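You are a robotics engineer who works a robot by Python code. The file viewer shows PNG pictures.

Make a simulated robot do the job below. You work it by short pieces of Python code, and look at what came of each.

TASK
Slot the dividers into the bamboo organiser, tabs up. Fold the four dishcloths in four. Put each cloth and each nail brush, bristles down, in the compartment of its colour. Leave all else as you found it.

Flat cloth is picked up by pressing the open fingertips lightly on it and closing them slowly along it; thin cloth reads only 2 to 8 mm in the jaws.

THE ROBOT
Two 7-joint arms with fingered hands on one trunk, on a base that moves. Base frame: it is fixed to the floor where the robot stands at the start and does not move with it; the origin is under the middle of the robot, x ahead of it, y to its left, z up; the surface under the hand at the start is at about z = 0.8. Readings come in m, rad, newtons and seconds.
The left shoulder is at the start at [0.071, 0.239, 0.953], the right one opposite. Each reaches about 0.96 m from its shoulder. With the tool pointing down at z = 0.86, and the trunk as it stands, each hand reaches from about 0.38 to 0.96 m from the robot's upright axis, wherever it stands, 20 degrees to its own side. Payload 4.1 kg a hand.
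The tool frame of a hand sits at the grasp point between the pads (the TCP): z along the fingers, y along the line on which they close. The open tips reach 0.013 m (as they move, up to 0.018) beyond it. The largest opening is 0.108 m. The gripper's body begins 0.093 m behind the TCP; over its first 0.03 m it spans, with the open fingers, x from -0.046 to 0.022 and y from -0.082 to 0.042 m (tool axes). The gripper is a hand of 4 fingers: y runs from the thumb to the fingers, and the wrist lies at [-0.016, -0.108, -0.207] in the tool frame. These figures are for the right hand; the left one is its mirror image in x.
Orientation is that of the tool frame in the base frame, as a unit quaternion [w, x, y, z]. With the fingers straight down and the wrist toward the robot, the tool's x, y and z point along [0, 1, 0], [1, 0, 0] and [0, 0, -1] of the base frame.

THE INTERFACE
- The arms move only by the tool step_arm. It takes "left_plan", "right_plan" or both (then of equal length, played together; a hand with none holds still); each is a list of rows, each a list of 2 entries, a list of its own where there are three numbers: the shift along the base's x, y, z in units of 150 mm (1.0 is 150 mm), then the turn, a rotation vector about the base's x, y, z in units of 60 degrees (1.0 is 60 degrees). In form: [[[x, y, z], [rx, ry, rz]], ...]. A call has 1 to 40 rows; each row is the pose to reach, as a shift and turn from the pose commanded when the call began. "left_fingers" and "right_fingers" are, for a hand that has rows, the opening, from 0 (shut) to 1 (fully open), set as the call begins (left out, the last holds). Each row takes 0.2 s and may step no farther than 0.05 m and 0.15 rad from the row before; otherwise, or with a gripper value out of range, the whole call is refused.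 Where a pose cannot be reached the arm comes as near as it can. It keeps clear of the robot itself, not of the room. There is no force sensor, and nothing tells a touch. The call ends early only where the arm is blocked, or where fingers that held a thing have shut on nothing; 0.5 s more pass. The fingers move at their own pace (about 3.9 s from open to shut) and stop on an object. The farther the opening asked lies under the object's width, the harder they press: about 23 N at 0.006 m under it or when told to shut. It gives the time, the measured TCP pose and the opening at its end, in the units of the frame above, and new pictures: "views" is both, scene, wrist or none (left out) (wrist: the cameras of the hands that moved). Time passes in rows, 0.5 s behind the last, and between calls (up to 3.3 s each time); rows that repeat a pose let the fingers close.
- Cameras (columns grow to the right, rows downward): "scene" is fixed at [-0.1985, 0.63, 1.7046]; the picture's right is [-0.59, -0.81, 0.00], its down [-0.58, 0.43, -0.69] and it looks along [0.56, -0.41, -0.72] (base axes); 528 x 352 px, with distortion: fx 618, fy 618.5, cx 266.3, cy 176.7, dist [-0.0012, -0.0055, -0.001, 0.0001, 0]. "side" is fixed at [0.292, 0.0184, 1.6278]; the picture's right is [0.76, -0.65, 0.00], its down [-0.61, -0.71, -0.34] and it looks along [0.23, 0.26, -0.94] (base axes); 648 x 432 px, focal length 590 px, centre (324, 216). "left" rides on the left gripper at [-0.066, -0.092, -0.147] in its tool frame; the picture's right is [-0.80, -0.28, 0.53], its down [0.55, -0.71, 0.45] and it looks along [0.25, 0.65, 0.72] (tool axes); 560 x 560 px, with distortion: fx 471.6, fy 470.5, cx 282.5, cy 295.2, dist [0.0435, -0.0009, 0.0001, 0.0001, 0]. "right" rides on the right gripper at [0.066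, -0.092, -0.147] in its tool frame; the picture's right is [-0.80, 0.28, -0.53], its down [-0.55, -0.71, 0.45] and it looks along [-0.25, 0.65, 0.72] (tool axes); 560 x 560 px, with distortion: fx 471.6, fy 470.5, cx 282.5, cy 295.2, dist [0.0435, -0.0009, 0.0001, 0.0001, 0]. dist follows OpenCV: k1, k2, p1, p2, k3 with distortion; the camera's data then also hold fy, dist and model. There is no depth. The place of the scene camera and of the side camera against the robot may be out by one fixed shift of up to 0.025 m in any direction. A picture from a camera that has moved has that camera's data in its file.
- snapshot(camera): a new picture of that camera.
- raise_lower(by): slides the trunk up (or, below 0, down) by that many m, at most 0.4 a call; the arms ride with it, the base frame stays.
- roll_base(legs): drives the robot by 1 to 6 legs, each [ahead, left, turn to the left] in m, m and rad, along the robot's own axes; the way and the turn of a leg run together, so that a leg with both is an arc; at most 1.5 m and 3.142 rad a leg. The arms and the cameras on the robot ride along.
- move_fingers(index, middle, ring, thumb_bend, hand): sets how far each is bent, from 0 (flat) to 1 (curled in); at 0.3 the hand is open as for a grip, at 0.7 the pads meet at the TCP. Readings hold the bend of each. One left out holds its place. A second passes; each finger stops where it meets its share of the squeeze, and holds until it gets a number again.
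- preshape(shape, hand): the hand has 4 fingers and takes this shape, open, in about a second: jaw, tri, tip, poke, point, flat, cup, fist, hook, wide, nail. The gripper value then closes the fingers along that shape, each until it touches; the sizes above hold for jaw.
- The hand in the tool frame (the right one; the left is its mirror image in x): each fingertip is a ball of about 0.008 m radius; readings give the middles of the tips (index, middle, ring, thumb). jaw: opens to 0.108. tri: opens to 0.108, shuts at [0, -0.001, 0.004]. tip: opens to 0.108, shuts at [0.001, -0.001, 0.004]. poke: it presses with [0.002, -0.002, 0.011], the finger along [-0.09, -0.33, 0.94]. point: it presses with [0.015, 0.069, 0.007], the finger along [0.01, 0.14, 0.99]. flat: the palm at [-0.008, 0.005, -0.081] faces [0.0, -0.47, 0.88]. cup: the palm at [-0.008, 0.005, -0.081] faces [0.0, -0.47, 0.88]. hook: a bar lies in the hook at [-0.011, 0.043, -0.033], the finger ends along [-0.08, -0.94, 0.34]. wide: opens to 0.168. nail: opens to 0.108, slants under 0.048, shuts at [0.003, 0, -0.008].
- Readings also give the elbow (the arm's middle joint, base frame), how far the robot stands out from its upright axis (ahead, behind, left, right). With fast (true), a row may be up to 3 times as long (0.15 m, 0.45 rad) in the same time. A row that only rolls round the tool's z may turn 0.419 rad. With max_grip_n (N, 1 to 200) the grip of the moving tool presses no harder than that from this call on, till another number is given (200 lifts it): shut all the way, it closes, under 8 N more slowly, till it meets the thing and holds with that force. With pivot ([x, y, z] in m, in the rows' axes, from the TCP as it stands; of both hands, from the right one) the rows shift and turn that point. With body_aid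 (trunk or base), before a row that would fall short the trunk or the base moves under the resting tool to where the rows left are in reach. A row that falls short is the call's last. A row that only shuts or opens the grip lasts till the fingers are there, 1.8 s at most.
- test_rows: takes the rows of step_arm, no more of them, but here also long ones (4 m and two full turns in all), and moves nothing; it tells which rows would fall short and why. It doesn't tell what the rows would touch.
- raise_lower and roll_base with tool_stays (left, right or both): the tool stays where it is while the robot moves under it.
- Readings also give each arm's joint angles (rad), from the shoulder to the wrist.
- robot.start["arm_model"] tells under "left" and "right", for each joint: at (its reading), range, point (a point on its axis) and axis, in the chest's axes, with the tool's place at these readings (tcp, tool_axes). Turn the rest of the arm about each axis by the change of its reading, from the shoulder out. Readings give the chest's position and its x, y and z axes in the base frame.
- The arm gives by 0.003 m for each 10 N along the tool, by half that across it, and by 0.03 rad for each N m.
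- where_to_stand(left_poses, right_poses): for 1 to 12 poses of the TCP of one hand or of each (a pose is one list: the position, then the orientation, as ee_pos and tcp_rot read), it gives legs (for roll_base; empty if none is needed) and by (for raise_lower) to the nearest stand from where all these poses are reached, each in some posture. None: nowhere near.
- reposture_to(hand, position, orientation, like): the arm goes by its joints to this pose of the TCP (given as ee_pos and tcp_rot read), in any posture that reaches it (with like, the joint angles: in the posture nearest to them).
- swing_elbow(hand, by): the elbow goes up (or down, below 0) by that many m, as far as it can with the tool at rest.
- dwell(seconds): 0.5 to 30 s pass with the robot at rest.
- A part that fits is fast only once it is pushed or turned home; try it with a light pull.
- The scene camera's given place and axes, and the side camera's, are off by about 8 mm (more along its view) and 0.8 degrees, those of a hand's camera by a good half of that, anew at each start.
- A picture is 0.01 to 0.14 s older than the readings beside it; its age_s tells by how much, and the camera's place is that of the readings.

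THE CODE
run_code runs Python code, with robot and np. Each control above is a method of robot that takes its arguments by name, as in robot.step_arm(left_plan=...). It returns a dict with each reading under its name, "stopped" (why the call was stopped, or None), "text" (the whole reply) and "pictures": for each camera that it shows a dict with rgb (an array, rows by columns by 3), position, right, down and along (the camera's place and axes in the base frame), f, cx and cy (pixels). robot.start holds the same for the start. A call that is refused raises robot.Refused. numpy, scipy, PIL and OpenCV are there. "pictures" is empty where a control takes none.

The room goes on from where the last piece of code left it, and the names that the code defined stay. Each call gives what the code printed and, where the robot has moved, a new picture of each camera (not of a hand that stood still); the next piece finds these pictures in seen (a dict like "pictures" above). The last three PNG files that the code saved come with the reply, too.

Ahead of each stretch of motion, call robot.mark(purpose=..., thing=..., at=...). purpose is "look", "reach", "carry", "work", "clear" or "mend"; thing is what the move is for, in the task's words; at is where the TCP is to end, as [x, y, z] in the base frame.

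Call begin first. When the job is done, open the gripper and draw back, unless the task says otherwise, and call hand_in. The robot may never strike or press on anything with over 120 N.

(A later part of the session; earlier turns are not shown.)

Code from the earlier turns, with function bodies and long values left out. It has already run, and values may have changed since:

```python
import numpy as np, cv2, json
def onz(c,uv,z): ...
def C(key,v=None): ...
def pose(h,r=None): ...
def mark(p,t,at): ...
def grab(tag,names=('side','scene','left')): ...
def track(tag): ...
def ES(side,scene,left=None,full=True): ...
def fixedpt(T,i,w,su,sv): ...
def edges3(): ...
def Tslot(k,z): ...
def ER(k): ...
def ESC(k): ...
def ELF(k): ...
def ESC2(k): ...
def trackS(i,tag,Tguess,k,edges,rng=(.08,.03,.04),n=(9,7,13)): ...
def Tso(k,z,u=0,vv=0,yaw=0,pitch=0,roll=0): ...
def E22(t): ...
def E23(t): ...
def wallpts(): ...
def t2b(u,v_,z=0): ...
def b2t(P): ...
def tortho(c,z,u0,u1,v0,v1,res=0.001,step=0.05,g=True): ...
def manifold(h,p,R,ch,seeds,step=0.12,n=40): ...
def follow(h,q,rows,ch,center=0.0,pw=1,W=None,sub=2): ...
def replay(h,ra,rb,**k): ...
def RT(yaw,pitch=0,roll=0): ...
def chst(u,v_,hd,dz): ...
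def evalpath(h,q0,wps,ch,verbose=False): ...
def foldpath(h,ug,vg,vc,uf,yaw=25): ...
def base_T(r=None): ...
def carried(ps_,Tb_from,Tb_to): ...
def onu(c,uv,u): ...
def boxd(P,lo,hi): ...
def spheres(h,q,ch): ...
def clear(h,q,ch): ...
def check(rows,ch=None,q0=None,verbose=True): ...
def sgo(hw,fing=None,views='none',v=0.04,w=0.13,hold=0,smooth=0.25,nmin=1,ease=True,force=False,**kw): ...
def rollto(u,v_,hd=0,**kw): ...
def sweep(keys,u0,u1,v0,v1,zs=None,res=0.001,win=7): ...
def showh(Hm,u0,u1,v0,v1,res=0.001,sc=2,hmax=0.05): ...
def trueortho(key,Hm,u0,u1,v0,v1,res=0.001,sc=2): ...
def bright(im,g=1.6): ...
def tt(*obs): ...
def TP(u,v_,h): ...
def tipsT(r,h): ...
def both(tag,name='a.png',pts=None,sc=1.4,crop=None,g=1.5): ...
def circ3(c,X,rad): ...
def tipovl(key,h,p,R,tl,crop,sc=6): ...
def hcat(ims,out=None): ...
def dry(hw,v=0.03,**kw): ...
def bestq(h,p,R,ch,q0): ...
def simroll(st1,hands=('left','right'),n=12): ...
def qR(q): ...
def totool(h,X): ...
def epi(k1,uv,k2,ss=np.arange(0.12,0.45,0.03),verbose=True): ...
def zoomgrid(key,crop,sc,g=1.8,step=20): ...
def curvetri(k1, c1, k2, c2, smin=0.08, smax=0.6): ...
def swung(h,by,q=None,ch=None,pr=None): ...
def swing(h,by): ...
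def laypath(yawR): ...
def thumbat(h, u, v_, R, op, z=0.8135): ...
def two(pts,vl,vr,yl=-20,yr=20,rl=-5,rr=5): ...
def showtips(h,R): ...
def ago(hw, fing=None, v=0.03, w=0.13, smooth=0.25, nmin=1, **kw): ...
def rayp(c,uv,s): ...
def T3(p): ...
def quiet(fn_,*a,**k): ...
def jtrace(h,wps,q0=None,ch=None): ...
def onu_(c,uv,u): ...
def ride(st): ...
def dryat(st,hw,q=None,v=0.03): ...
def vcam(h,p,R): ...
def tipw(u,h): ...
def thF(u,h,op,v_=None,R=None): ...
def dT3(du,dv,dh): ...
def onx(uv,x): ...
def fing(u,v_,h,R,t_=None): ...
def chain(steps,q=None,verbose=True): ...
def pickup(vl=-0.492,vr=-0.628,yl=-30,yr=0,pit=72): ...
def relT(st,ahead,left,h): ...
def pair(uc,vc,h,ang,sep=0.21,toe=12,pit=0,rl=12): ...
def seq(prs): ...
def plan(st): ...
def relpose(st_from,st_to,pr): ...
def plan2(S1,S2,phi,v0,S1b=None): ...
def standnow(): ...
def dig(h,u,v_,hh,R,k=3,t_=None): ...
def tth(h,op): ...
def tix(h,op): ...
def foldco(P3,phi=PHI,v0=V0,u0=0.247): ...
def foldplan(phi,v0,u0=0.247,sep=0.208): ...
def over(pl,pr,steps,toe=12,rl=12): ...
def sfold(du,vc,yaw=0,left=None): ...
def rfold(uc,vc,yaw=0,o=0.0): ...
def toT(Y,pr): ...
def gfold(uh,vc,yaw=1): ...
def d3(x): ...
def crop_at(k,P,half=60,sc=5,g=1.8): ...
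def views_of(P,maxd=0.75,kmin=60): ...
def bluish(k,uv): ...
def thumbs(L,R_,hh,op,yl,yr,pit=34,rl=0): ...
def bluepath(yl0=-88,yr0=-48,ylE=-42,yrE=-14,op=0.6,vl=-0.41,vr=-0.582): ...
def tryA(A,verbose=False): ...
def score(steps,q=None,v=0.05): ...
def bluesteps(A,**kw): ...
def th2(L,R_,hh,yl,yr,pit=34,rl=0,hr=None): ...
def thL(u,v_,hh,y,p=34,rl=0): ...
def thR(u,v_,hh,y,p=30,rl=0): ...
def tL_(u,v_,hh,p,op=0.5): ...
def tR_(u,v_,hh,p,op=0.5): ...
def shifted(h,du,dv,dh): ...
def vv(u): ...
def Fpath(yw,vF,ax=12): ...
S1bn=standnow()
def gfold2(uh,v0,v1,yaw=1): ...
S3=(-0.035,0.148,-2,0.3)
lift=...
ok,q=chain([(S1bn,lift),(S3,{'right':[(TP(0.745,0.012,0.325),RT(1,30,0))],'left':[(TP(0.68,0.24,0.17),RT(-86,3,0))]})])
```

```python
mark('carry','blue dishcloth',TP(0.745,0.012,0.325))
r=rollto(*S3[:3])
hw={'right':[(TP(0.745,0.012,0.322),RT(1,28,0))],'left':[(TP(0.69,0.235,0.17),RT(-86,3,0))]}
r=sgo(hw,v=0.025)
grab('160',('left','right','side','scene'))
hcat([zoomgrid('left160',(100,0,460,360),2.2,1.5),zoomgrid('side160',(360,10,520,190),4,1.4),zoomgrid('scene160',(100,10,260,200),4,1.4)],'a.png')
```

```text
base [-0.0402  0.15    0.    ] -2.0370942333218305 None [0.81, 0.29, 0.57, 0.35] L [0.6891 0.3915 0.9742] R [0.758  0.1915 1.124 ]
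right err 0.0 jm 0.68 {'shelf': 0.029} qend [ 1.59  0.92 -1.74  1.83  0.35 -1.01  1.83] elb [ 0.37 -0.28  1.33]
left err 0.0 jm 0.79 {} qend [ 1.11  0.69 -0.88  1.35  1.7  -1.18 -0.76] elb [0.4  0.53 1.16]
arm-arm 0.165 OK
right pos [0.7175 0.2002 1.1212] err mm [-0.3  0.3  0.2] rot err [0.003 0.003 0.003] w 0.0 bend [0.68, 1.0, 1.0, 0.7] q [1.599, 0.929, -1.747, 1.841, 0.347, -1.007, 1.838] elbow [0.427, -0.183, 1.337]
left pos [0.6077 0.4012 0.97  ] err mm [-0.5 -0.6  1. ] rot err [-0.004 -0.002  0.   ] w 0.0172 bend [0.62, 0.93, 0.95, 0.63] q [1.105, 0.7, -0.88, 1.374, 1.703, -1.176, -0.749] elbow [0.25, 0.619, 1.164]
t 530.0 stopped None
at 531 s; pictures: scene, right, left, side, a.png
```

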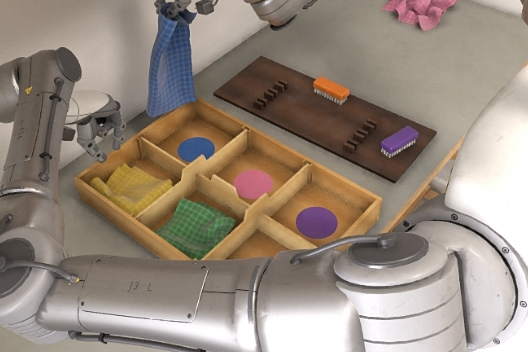

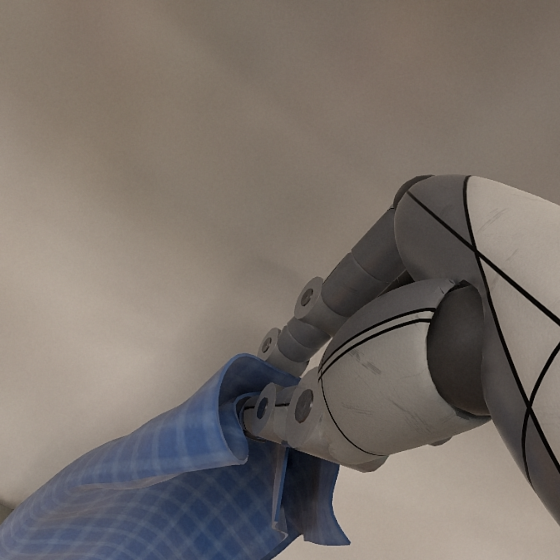

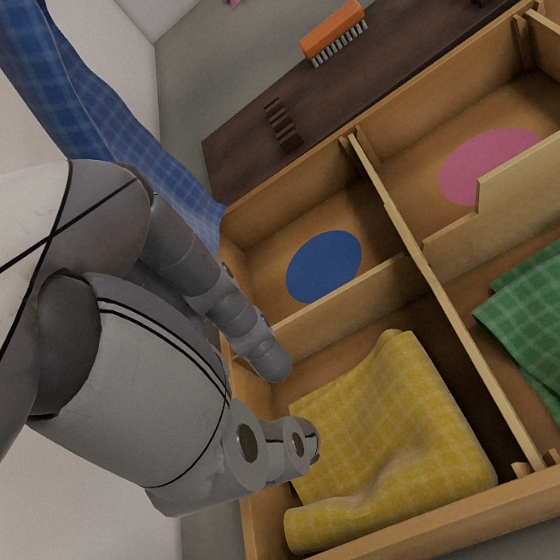

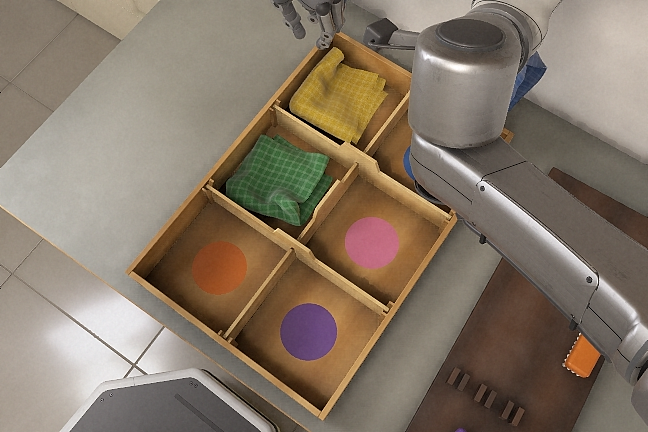

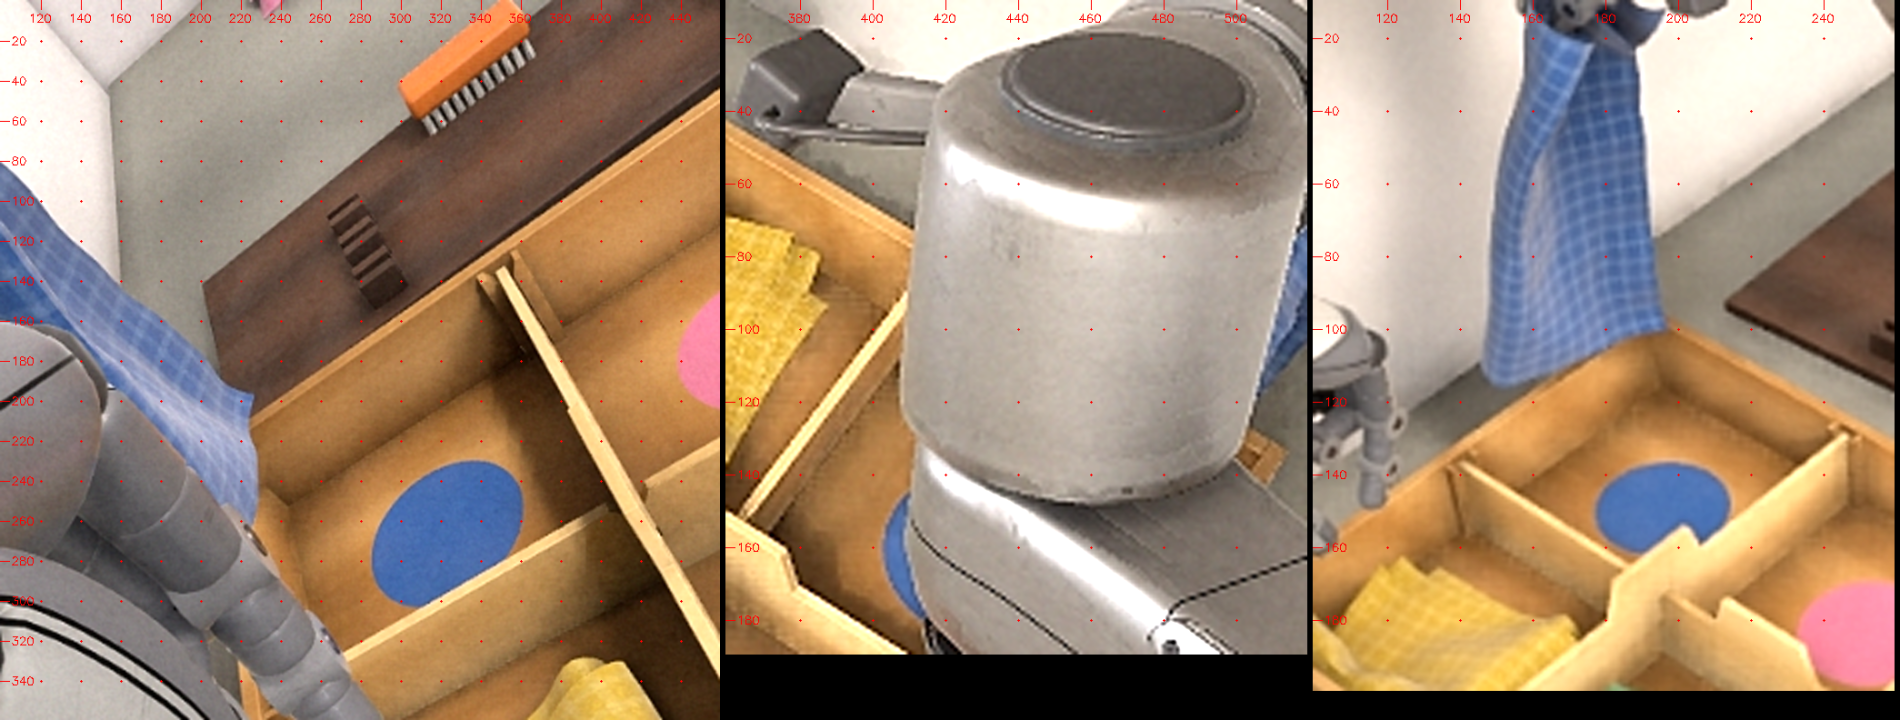

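```python
grab('161',('left','scene'))
hcat([zoomgrid('left161',(140,140,280,300),4,1.7),zoomgrid('scene161',(135,60,215,130),9,1.4,step=10)],'a.png')
P=tt(('left160',(226,198)),('scene160',(197,100)))
for uv in [(197,100),(185,103),(175,109),(163,113),(153,116),(147,111)]: print(uv,b2t(onz(C('scene160'),np.array(uv,float),0.799+P[2])))
```

```text
[ 0.7398 -0.0311  0.0876] [array([1.1, 0.4]), array([-0.1, -0.4])]
(197, 100) [ 0.7385 -0.0302  0.8866]
(185, 103) [ 0.7517 -0.0074  0.8866]
(175, 109) [0.7544 0.0196 0.8866]
(163, 113) [0.765  0.0441 0.8866]
(153, 116) [0.7745 0.0635 0.8866]
(147, 111) [0.7961 0.0601 0.8866]
at 534 s; pictures: a.png
```

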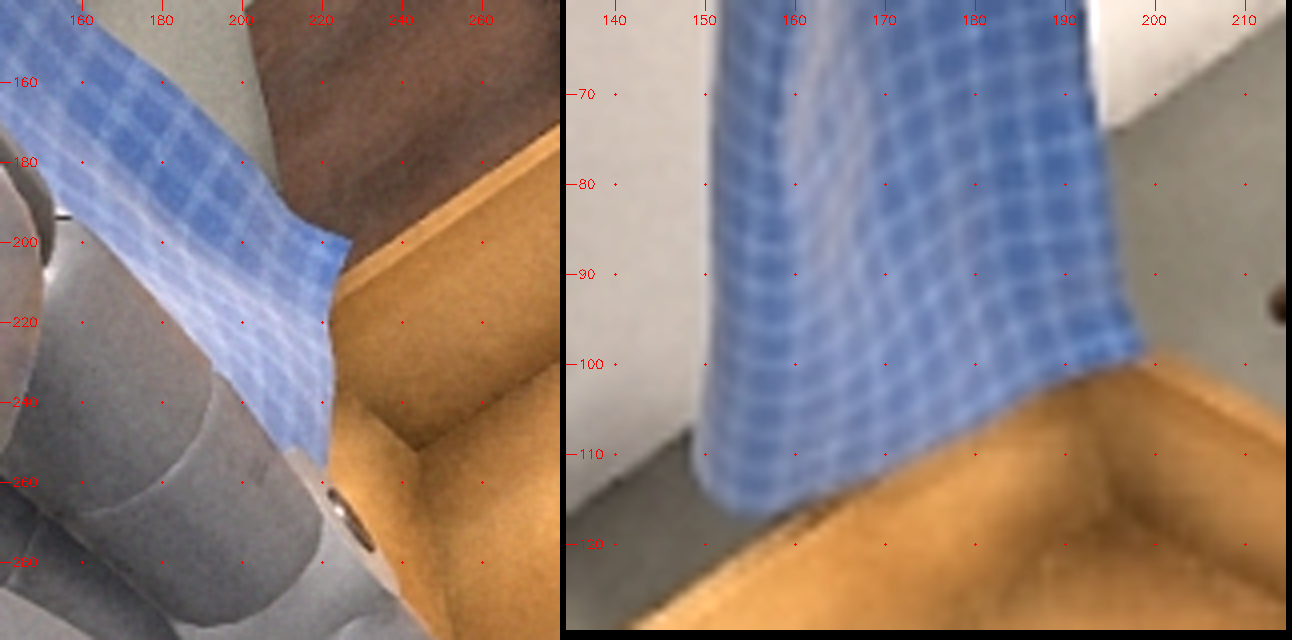

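```python
X=curvetri('left161',[(227,199.5),(223,210),(222,222),(223,238),(221.5,255)],'scene161',[(199,99),(192,101),(185,104),(177,108),(168,113),(160,116),(153,117),(149,112)],0.2,0.5)
print(T3(pose('right')[0]))
```

```text
(227, 199.5) [ 0.733 -0.009  0.101] res 0.0 toolL [0.026 0.241 0.084]
(223, 210) [0.69  0.132 0.185] res 0.1 toolL [-0.007  0.103 -0.008]
(222, 222) [ 0.75  -0.006  0.087] res 0.0 toolL [0.043 0.239 0.098]
(223, 238) [0.746 0.027 0.096] res 0.0 toolL [0.042 0.206 0.087]
(221.5, 255) [0.754 0.038 0.09 ] res 0.0 toolL [0.05  0.196 0.092]
[0.745 0.012 0.322]
at 534 s; pictures: none, as the robot has not moved
```

```python
hw={'right':[(TP(0.737,0.013,0.30),RT(10,25,0)),(TP(0.742,0.013,0.253),RT(11,20,0))],'left':[(TP(0.71,0.235,0.17),RT(-86,2,0)),(TP(0.735,0.23,0.17),RT(-88,0,0))]}
mark('carry','blue dishcloth',hw['right'][-1][0])
r=sgo(hw,v=0.015,w=0.06)
grab('162',('left','side','scene'))
hcat([zoomgrid('left162',(140,40,440,360),2.5,1.6),zoomgrid('side162',(400,60,540,200),4,1.4),zoomgrid('scene162',(120,30,250,180),5,1.4)],'a.png')
```

```text
right err 0.0 jm 0.68 {'shelf': 0.054} qend [ 1.53  0.91 -1.79  1.74  0.39 -0.74  1.71] elb [ 0.37 -0.29  1.31]
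left err 0.0 jm 0.73 {'back': 0.078} qend [ 1.23  0.55 -0.9   1.01  1.72 -1.28 -0.94] elb [0.43 0.47 1.18]
arm-arm 0.166 OK
right pos [0.7139 0.1994 1.0518] err mm [-0.7 -0.7 -0.2] rot err [ 0.004 -0.006 -0.004] w 0.0 bend [0.68, 1.0, 1.0, 0.7] q [1.536, 0.923, -1.792, 1.761, 0.372, -0.75, 1.731] elbow [0.429, -0.189, 1.315]
left pos [0.6526 0.4075 0.9693] err mm [-0.4 -0.8  0.3] rot err [-0.002  0.002  0.001] w 0.0172 bend [0.62, 0.93, 0.95, 0.63] q [1.22, 0.559, -0.89, 1.044, 1.716, -1.276, -0.922] elbow [0.291, 0.566, 1.184]
t 536.4 stopped None
at 537 s; pictures: scene, right, left, side, a.png
```

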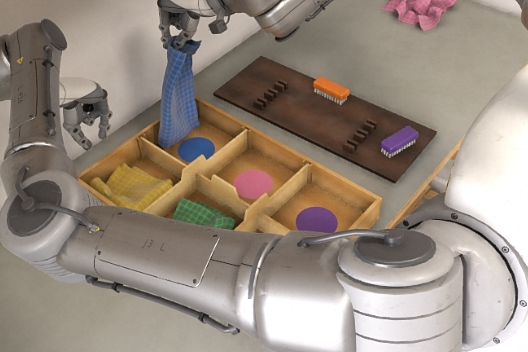

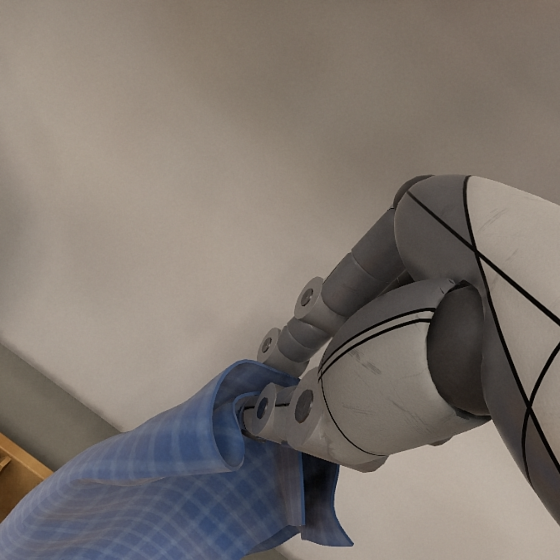

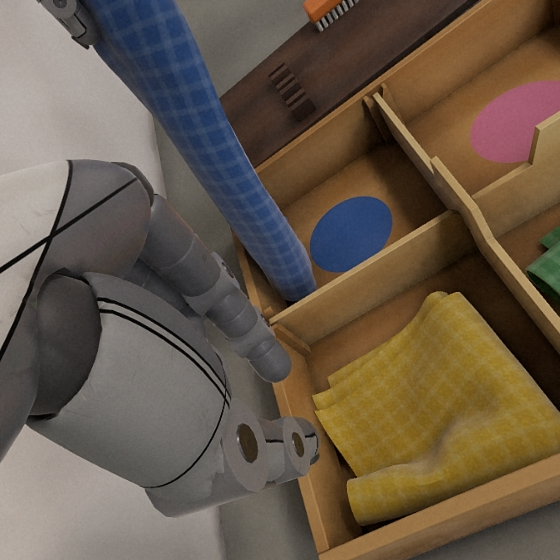

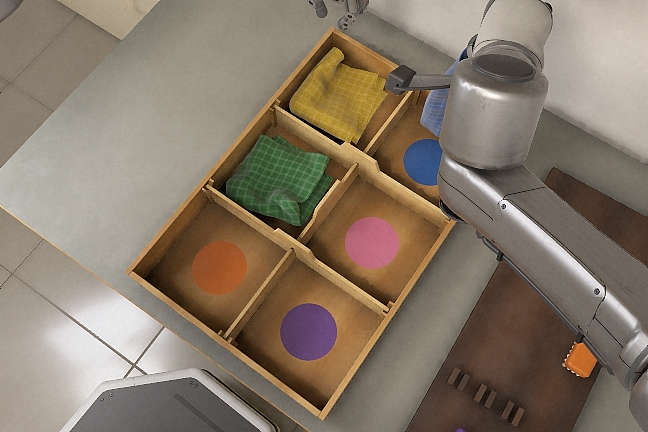

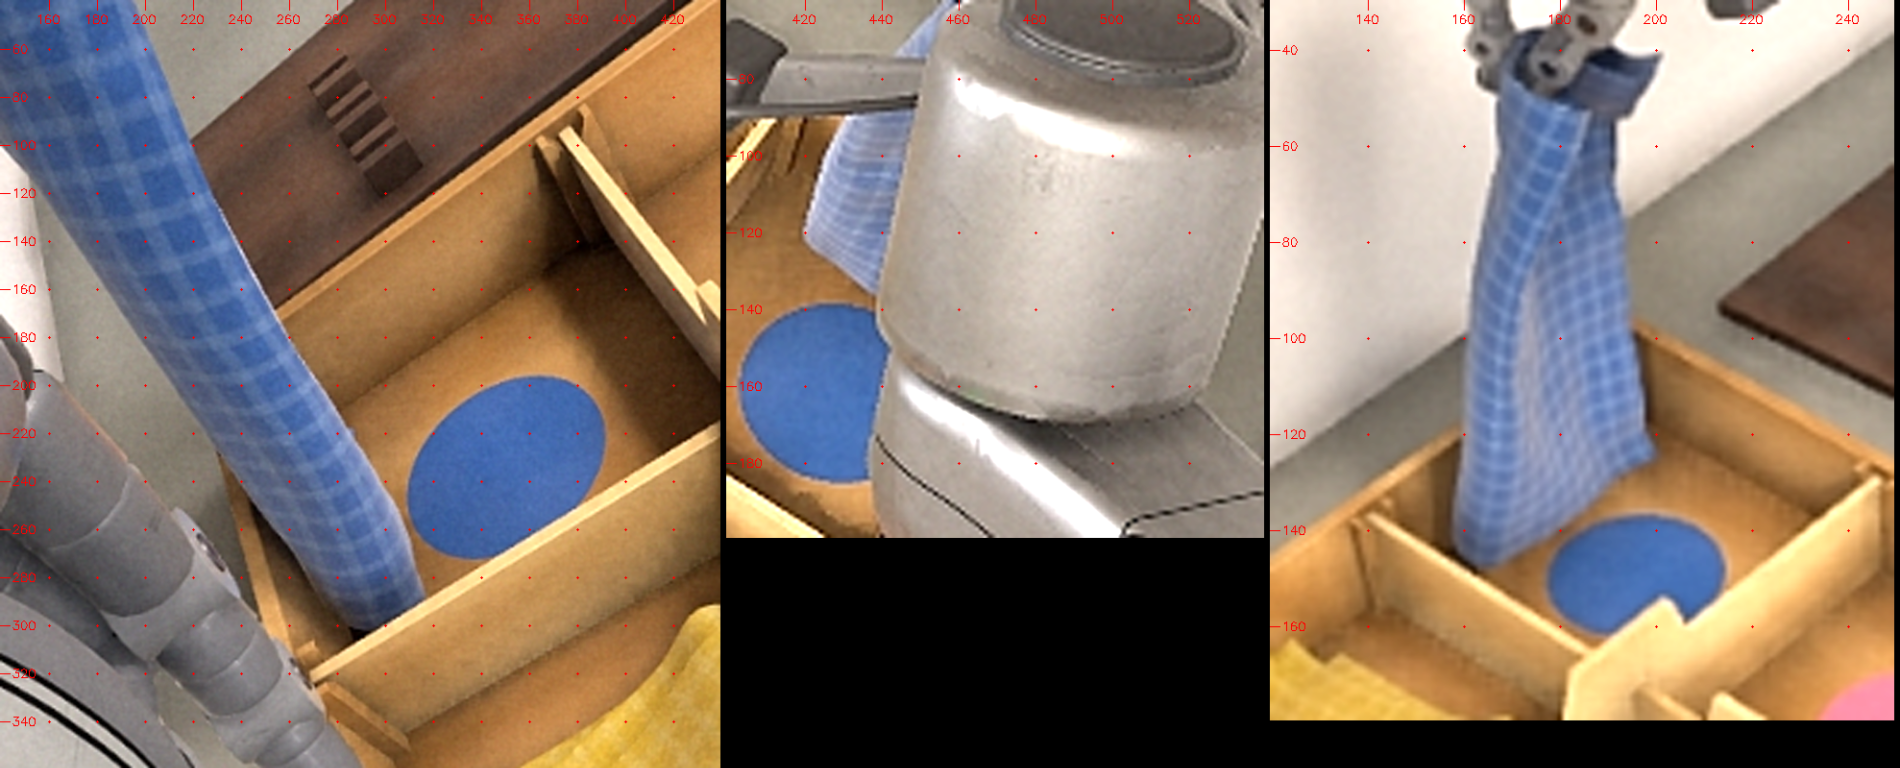

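```python
X=curvetri('side162',[(420,122),(428,128),(438,135)],'scene162',[(200,125),(192,129),(184,136),(176,143),(166,148),(160,146),(158,143)],0.6,1.1)
for hh in (0.012,0.02): print([np.round(b2t(onz(C('scene162'),np.array(uv,float),0.799+hh))[:2],3) for uv in [(200,125),(184,136),(166,148),(158,143)]])
```

```text
(420, 122) [0.747 0.069 0.017] res 0.1 toolL [0.007 0.161 0.153]
(428, 128) [0.749 0.054 0.01 ] res 0.0 toolL [0.009 0.176 0.161]
(438, 135) [0.751 0.035 0.005] res 0.1 toolL [0.01  0.194 0.166]
[array([ 0.743, -0.034]), array([0.746, 0.014]), array([0.75 , 0.064]), array([0.775, 0.064])]
[array([ 0.737, -0.028]), array([0.739, 0.019]), array([0.743, 0.07 ]), array([0.768, 0.069])]
at 537 s; pictures: none, as the robot has not moved
```

```python
pts=[(0.745,0.238,16,11),(0.724,0.223,10,10),(0.699,0.207,4,9),(0.674,0.18,-2,7),(0.651,0.148,-6,5),(0.647,0.126,-8,3)]
hw={'right':[(TP(u,0.013,hh),RT(y,p,0)) for u,hh,p,y in pts]}
mark('work','blue dishcloth',hw['right'][-1][0])
r=sgo(hw,v=0.02,smooth=0.15)
grab('163',('left','side','scene','right'))
hcat([zoomgrid('left163',(180,20,480,340),2.5,1.6),zoomgrid('right163',(20,160,400,560),2,1.7),zoomgrid('scene163',(130,60,260,190),4,1.4)],'a.png')
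hcat([bright(tortho(C(k),0.799+0.010,0.61,0.80,-0.07,0.12,res=0.00025,step=0.02),1.8) for k in ('right163','left163')],'b.png')
```

```text
right err 0.0 jm 0.62 {'shelf': 0.057, 'org': 0.093} qend [ 1.58  0.8  -1.94  1.79  0.94 -0.83  1.6 ] elb [ 0.39 -0.25  1.31]
arm-arm 0.151 OK
right pos [0.6219 0.1765 0.9254] err mm [-0.8  0.4  0.4] rot err [-0.002  0.003 -0.003] w 0.0 bend [0.68, 1.0, 1.0, 0.7] q [1.611, 0.798, -1.981, 1.808, 0.935, -0.808, 1.632] elbow [0.44, -0.139, 1.323]
t 539.5 stopped None
at 540 s; pictures: scene, right, side, a.png, b.png
```

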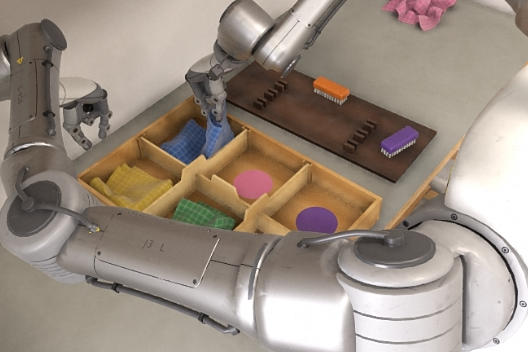

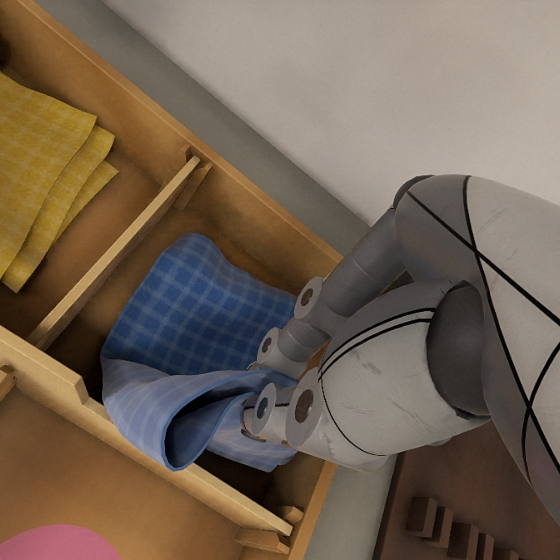

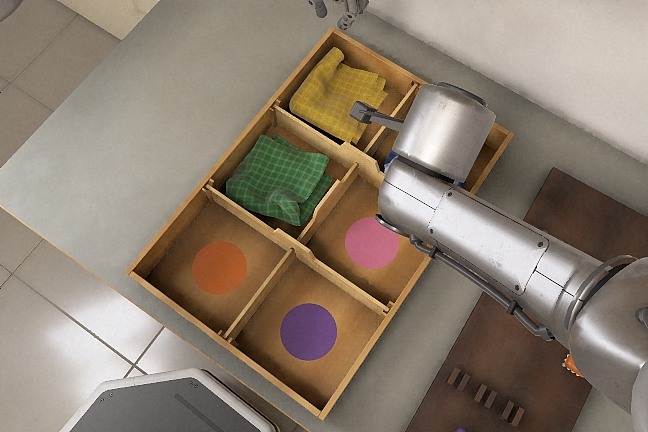

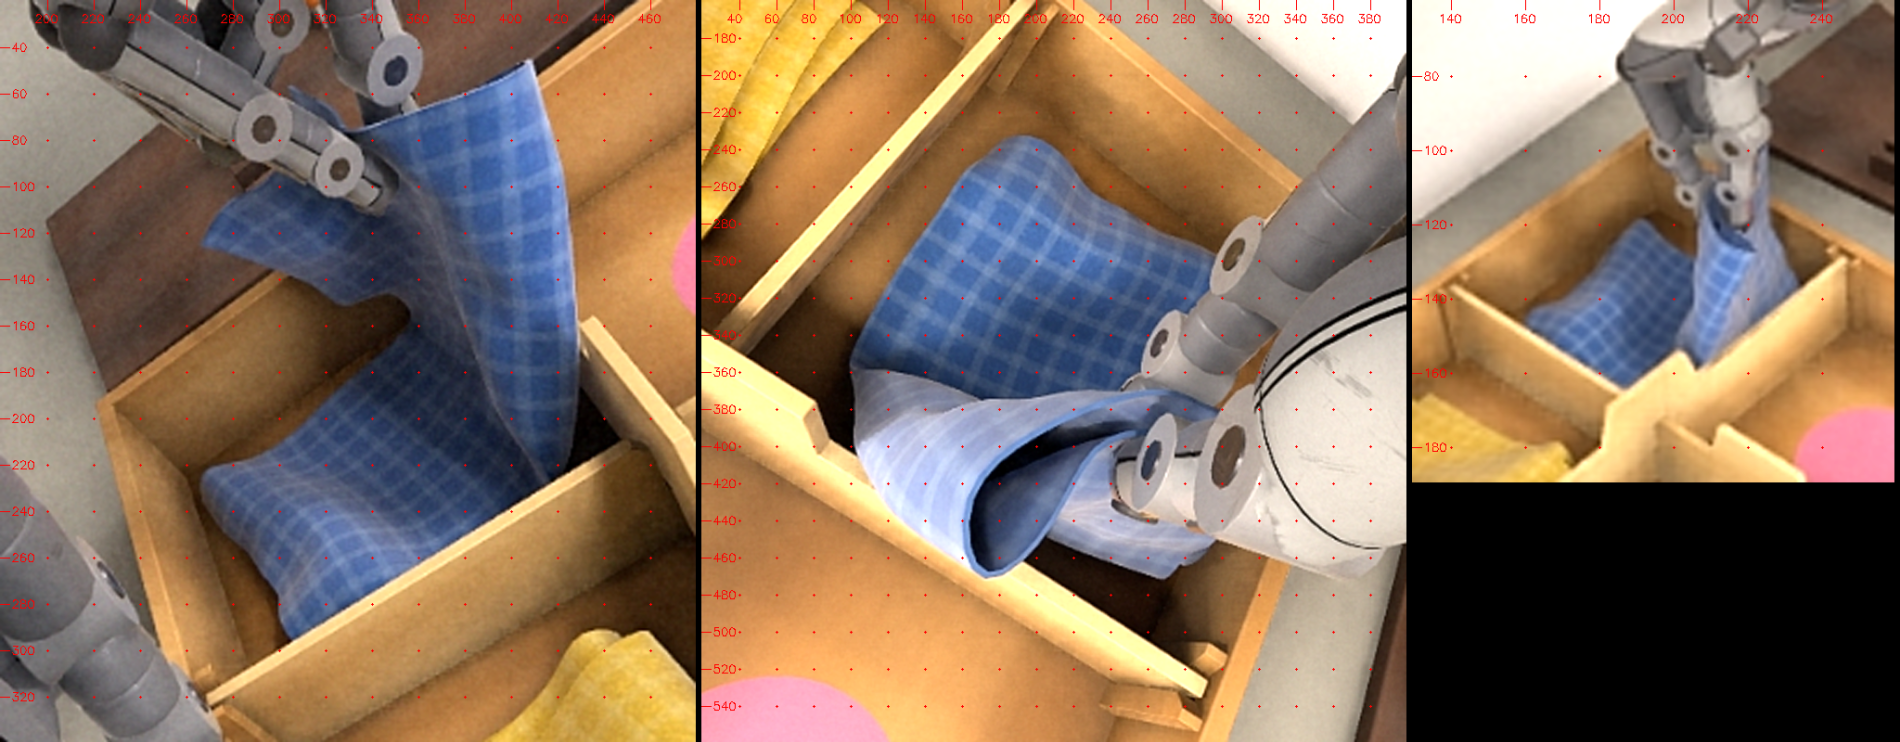

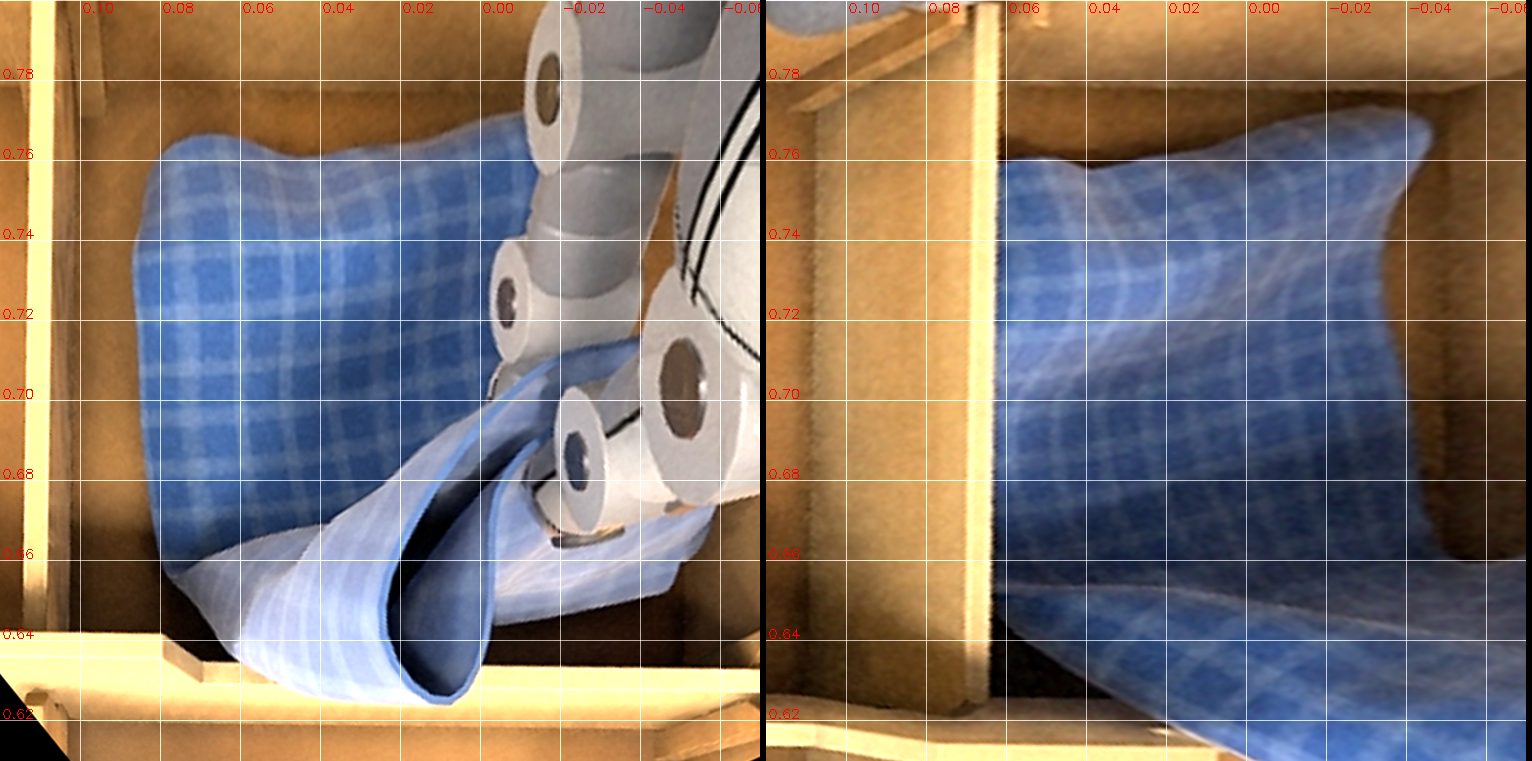

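```python
hcat([zoomgrid('left163',(250,40,400,310),3.5,2.2),zoomgrid('right163',(140,210,340,350),4,2.4),zoomgrid('scene163',(150,100,240,170),6,1.5,step=10)],'a.png')
tt(('left163',(268,222)),('scene163',(192,118)))
for s_ in (0.22,0.25,0.28,0.31): print(s_,T3(rayp(C('left163'),(267,125),s_)),T3(rayp(C('left163'),(304,57),s_)))
print(T3(pose('right')[0]))
```

```text
[ 0.7629 -0.0308  0.024 ] [array([-0.2, -0.1]), array([-0. ,  0.1])]
0.22 [0.688 0.128 0.202] [0.66  0.122 0.212]
0.25 [0.691 0.103 0.187] [0.659 0.095 0.198]
0.28 [0.694 0.077 0.172] [0.659 0.069 0.185]
0.31 [0.697 0.052 0.156] [0.658 0.042 0.171]
[0.646 0.014 0.126]
at 540 s; pictures: a.png
```

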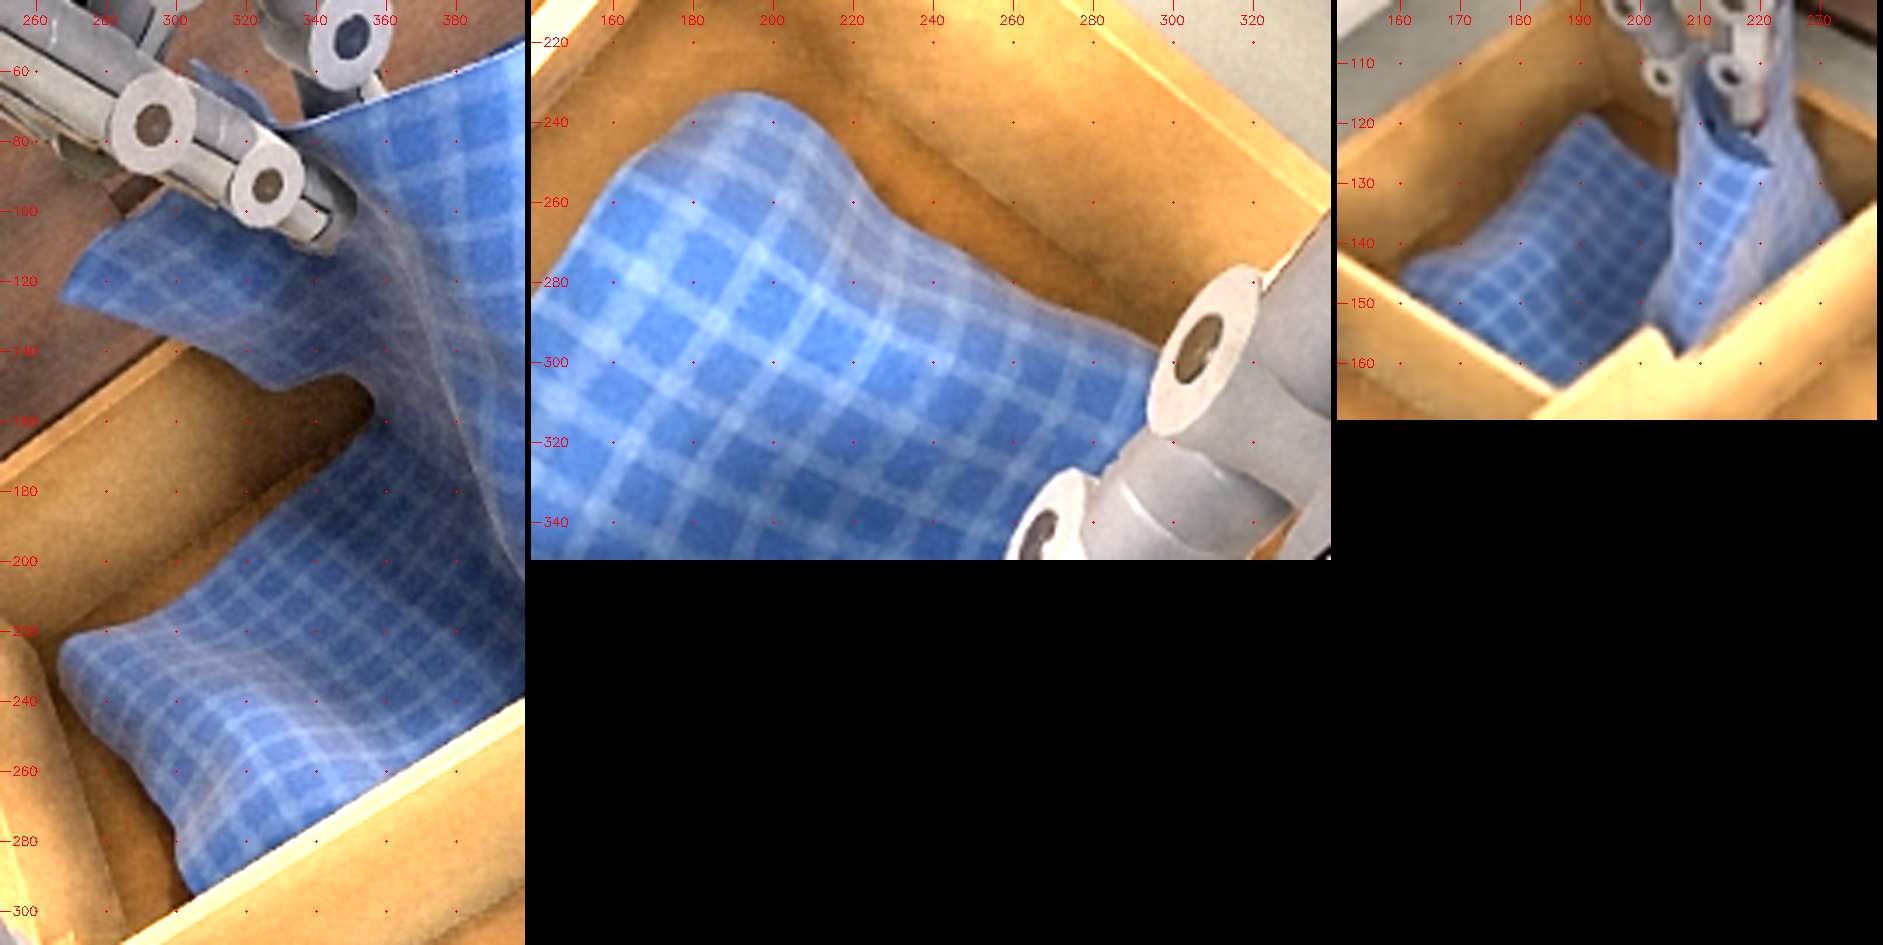

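```python
hw={'right':[(TP(0.63,0.014,0.148),RT(3,8,0)),(TP(0.61,0.015,0.17),RT(3,28,0))]}
mark('mend','blue dishcloth',hw['right'][-1][0])
r=sgo(hw,v=0.015,w=0.1)
grab('164',('left','side','scene','right'))
hcat([zoomgrid('left164',(180,0,500,340),2.4,1.8),zoomgrid('right164',(0,160,400,560),2,1.8),zoomgrid('scene164',(130,60,270,190),4,1.4)],'a.png')
```

```text
right err 0.0 jm 0.42 {'shelf': 0.059, 'org': 0.096} qend [ 1.35  0.91 -1.92  2.1  -0.08 -1.27  2.11] elb [ 0.36 -0.31  1.25]
arm-arm 0.164 OK
right pos [0.5858 0.1679 0.9691] err mm [-0.6 -0.8  0.1] rot err [-0.001 -0.     0.002] w 0.0 bend [0.69, 1.0, 1.0, 0.7] q [1.356, 0.918, -1.927, 2.107, -0.093, -1.272, 2.114] elbow [0.424, -0.209, 1.252]
t 542.4 stopped None
at 543 s; pictures: scene, right, side, a.png
```

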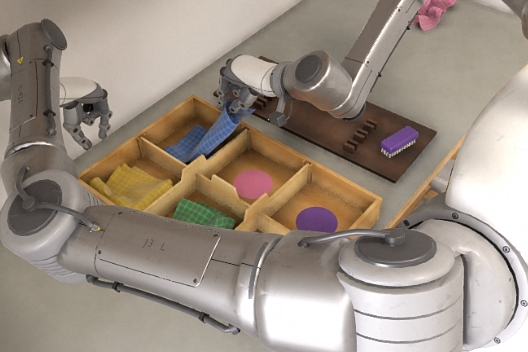

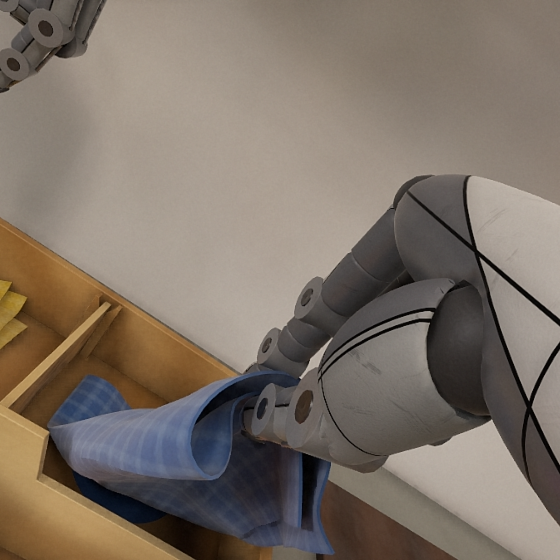

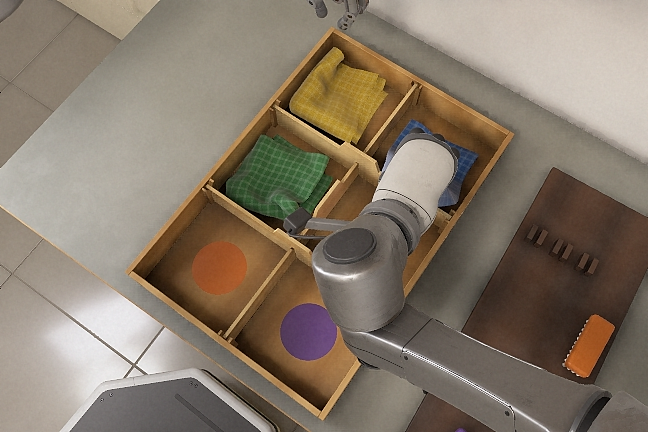

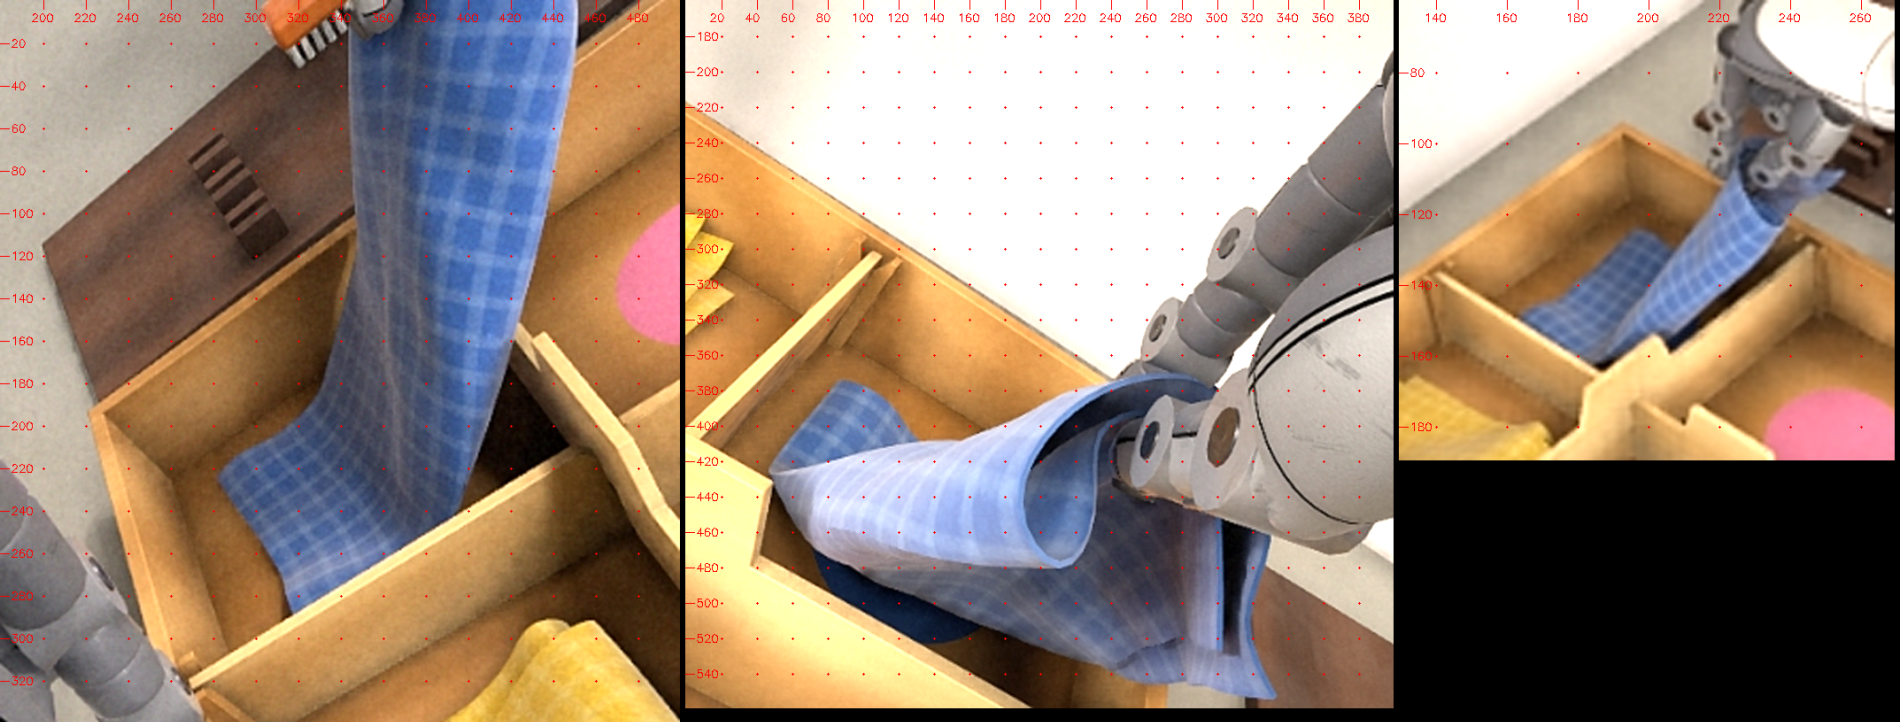

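```python
hcat([zoomgrid('left164',(265,180,365,300),6,2.2),zoomgrid('side164',(380,105,490,200),6,1.7,step=10),zoomgrid('scene164',(155,110,225,170),8,1.5,step=10)],'a.png')
tt(('left164',(282,224)),('scene164',(198,124)))
```

```text
[ 0.7567 -0.0405  0.0033] [array([-0.1, -0.1]), array([-0. ,  0.1])]
at 543 s; pictures: a.png
```

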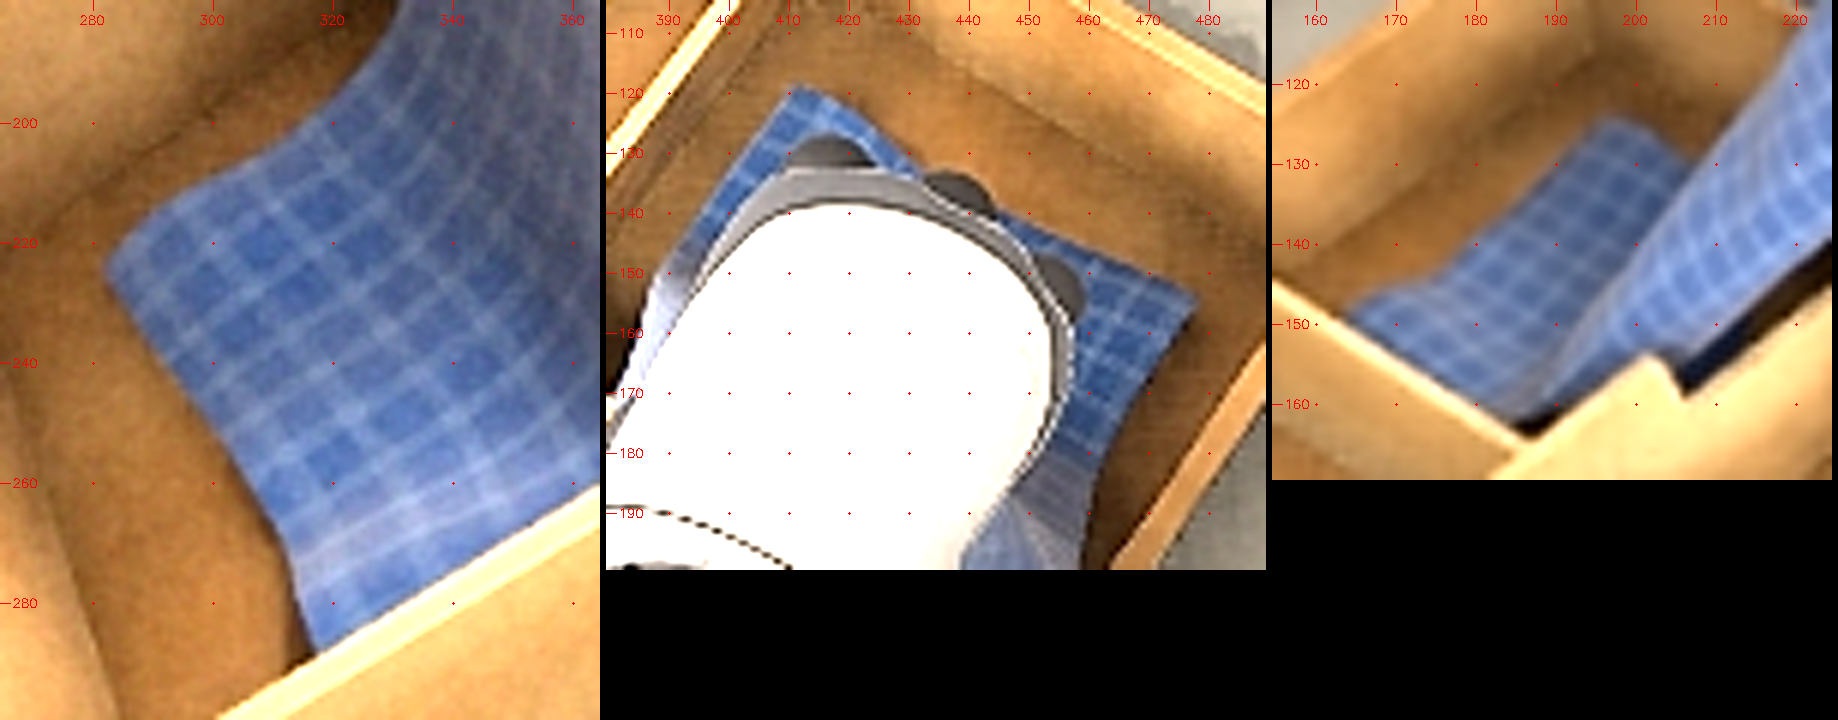

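```python
print(b2t(onz(C('side164'),np.array([[412,119],[478,154],[445,139]],float),0.799+0.012)))
pts=[(0.622,0.015,0.145,24,3),(0.638,0.016,0.122,18,2),(0.668,0.018,0.103,10,1),(0.697,0.02,0.08,4,0),(0.717,0.021,0.052,0,0)]
hw={'right':[(TP(u,v_,hh),RT(y,p,0)) for u,v_,hh,p,y in pts]}
mark('work','blue dishcloth',hw['right'][-1][0])
r=sgo(hw,v=0.02,smooth=0.15,force=True)
grab('165',('left','side','scene','right'))
hcat([zoomgrid('left165',(180,60,480,340),2.6,1.8),zoomgrid('right165',(0,240,400,560),2,1.8),zoomgrid('scene165',(130,70,260,190),4,1.4)],'a.png')
```

```text
[[ 0.7476  0.0826  0.811 ]
 [ 0.7532 -0.0337  0.811 ]
 [ 0.7467  0.0216  0.811 ]]
right err 0.0 jm 0.43 {'shelf': 0.097, 'org': 0.021} qend [ 1.41  0.63 -1.94  1.47  0.7  -0.75  1.72] elb [ 0.41 -0.21  1.23]
arm-arm 0.126 OK
right pos [0.6878 0.2018 0.8517] err mm [-0.6  0.2  0.7] rot err [ 0.005 -0.004  0.001] w 0.0 bend [0.68, 1.0, 1.0, 0.7] q [1.435, 0.637, -1.977, 1.487, 0.677, -0.73, 1.772] elbow [0.447, -0.101, 1.243]
t 545.6 stopped None
at 546 s; pictures: scene, right, side, a.png
```

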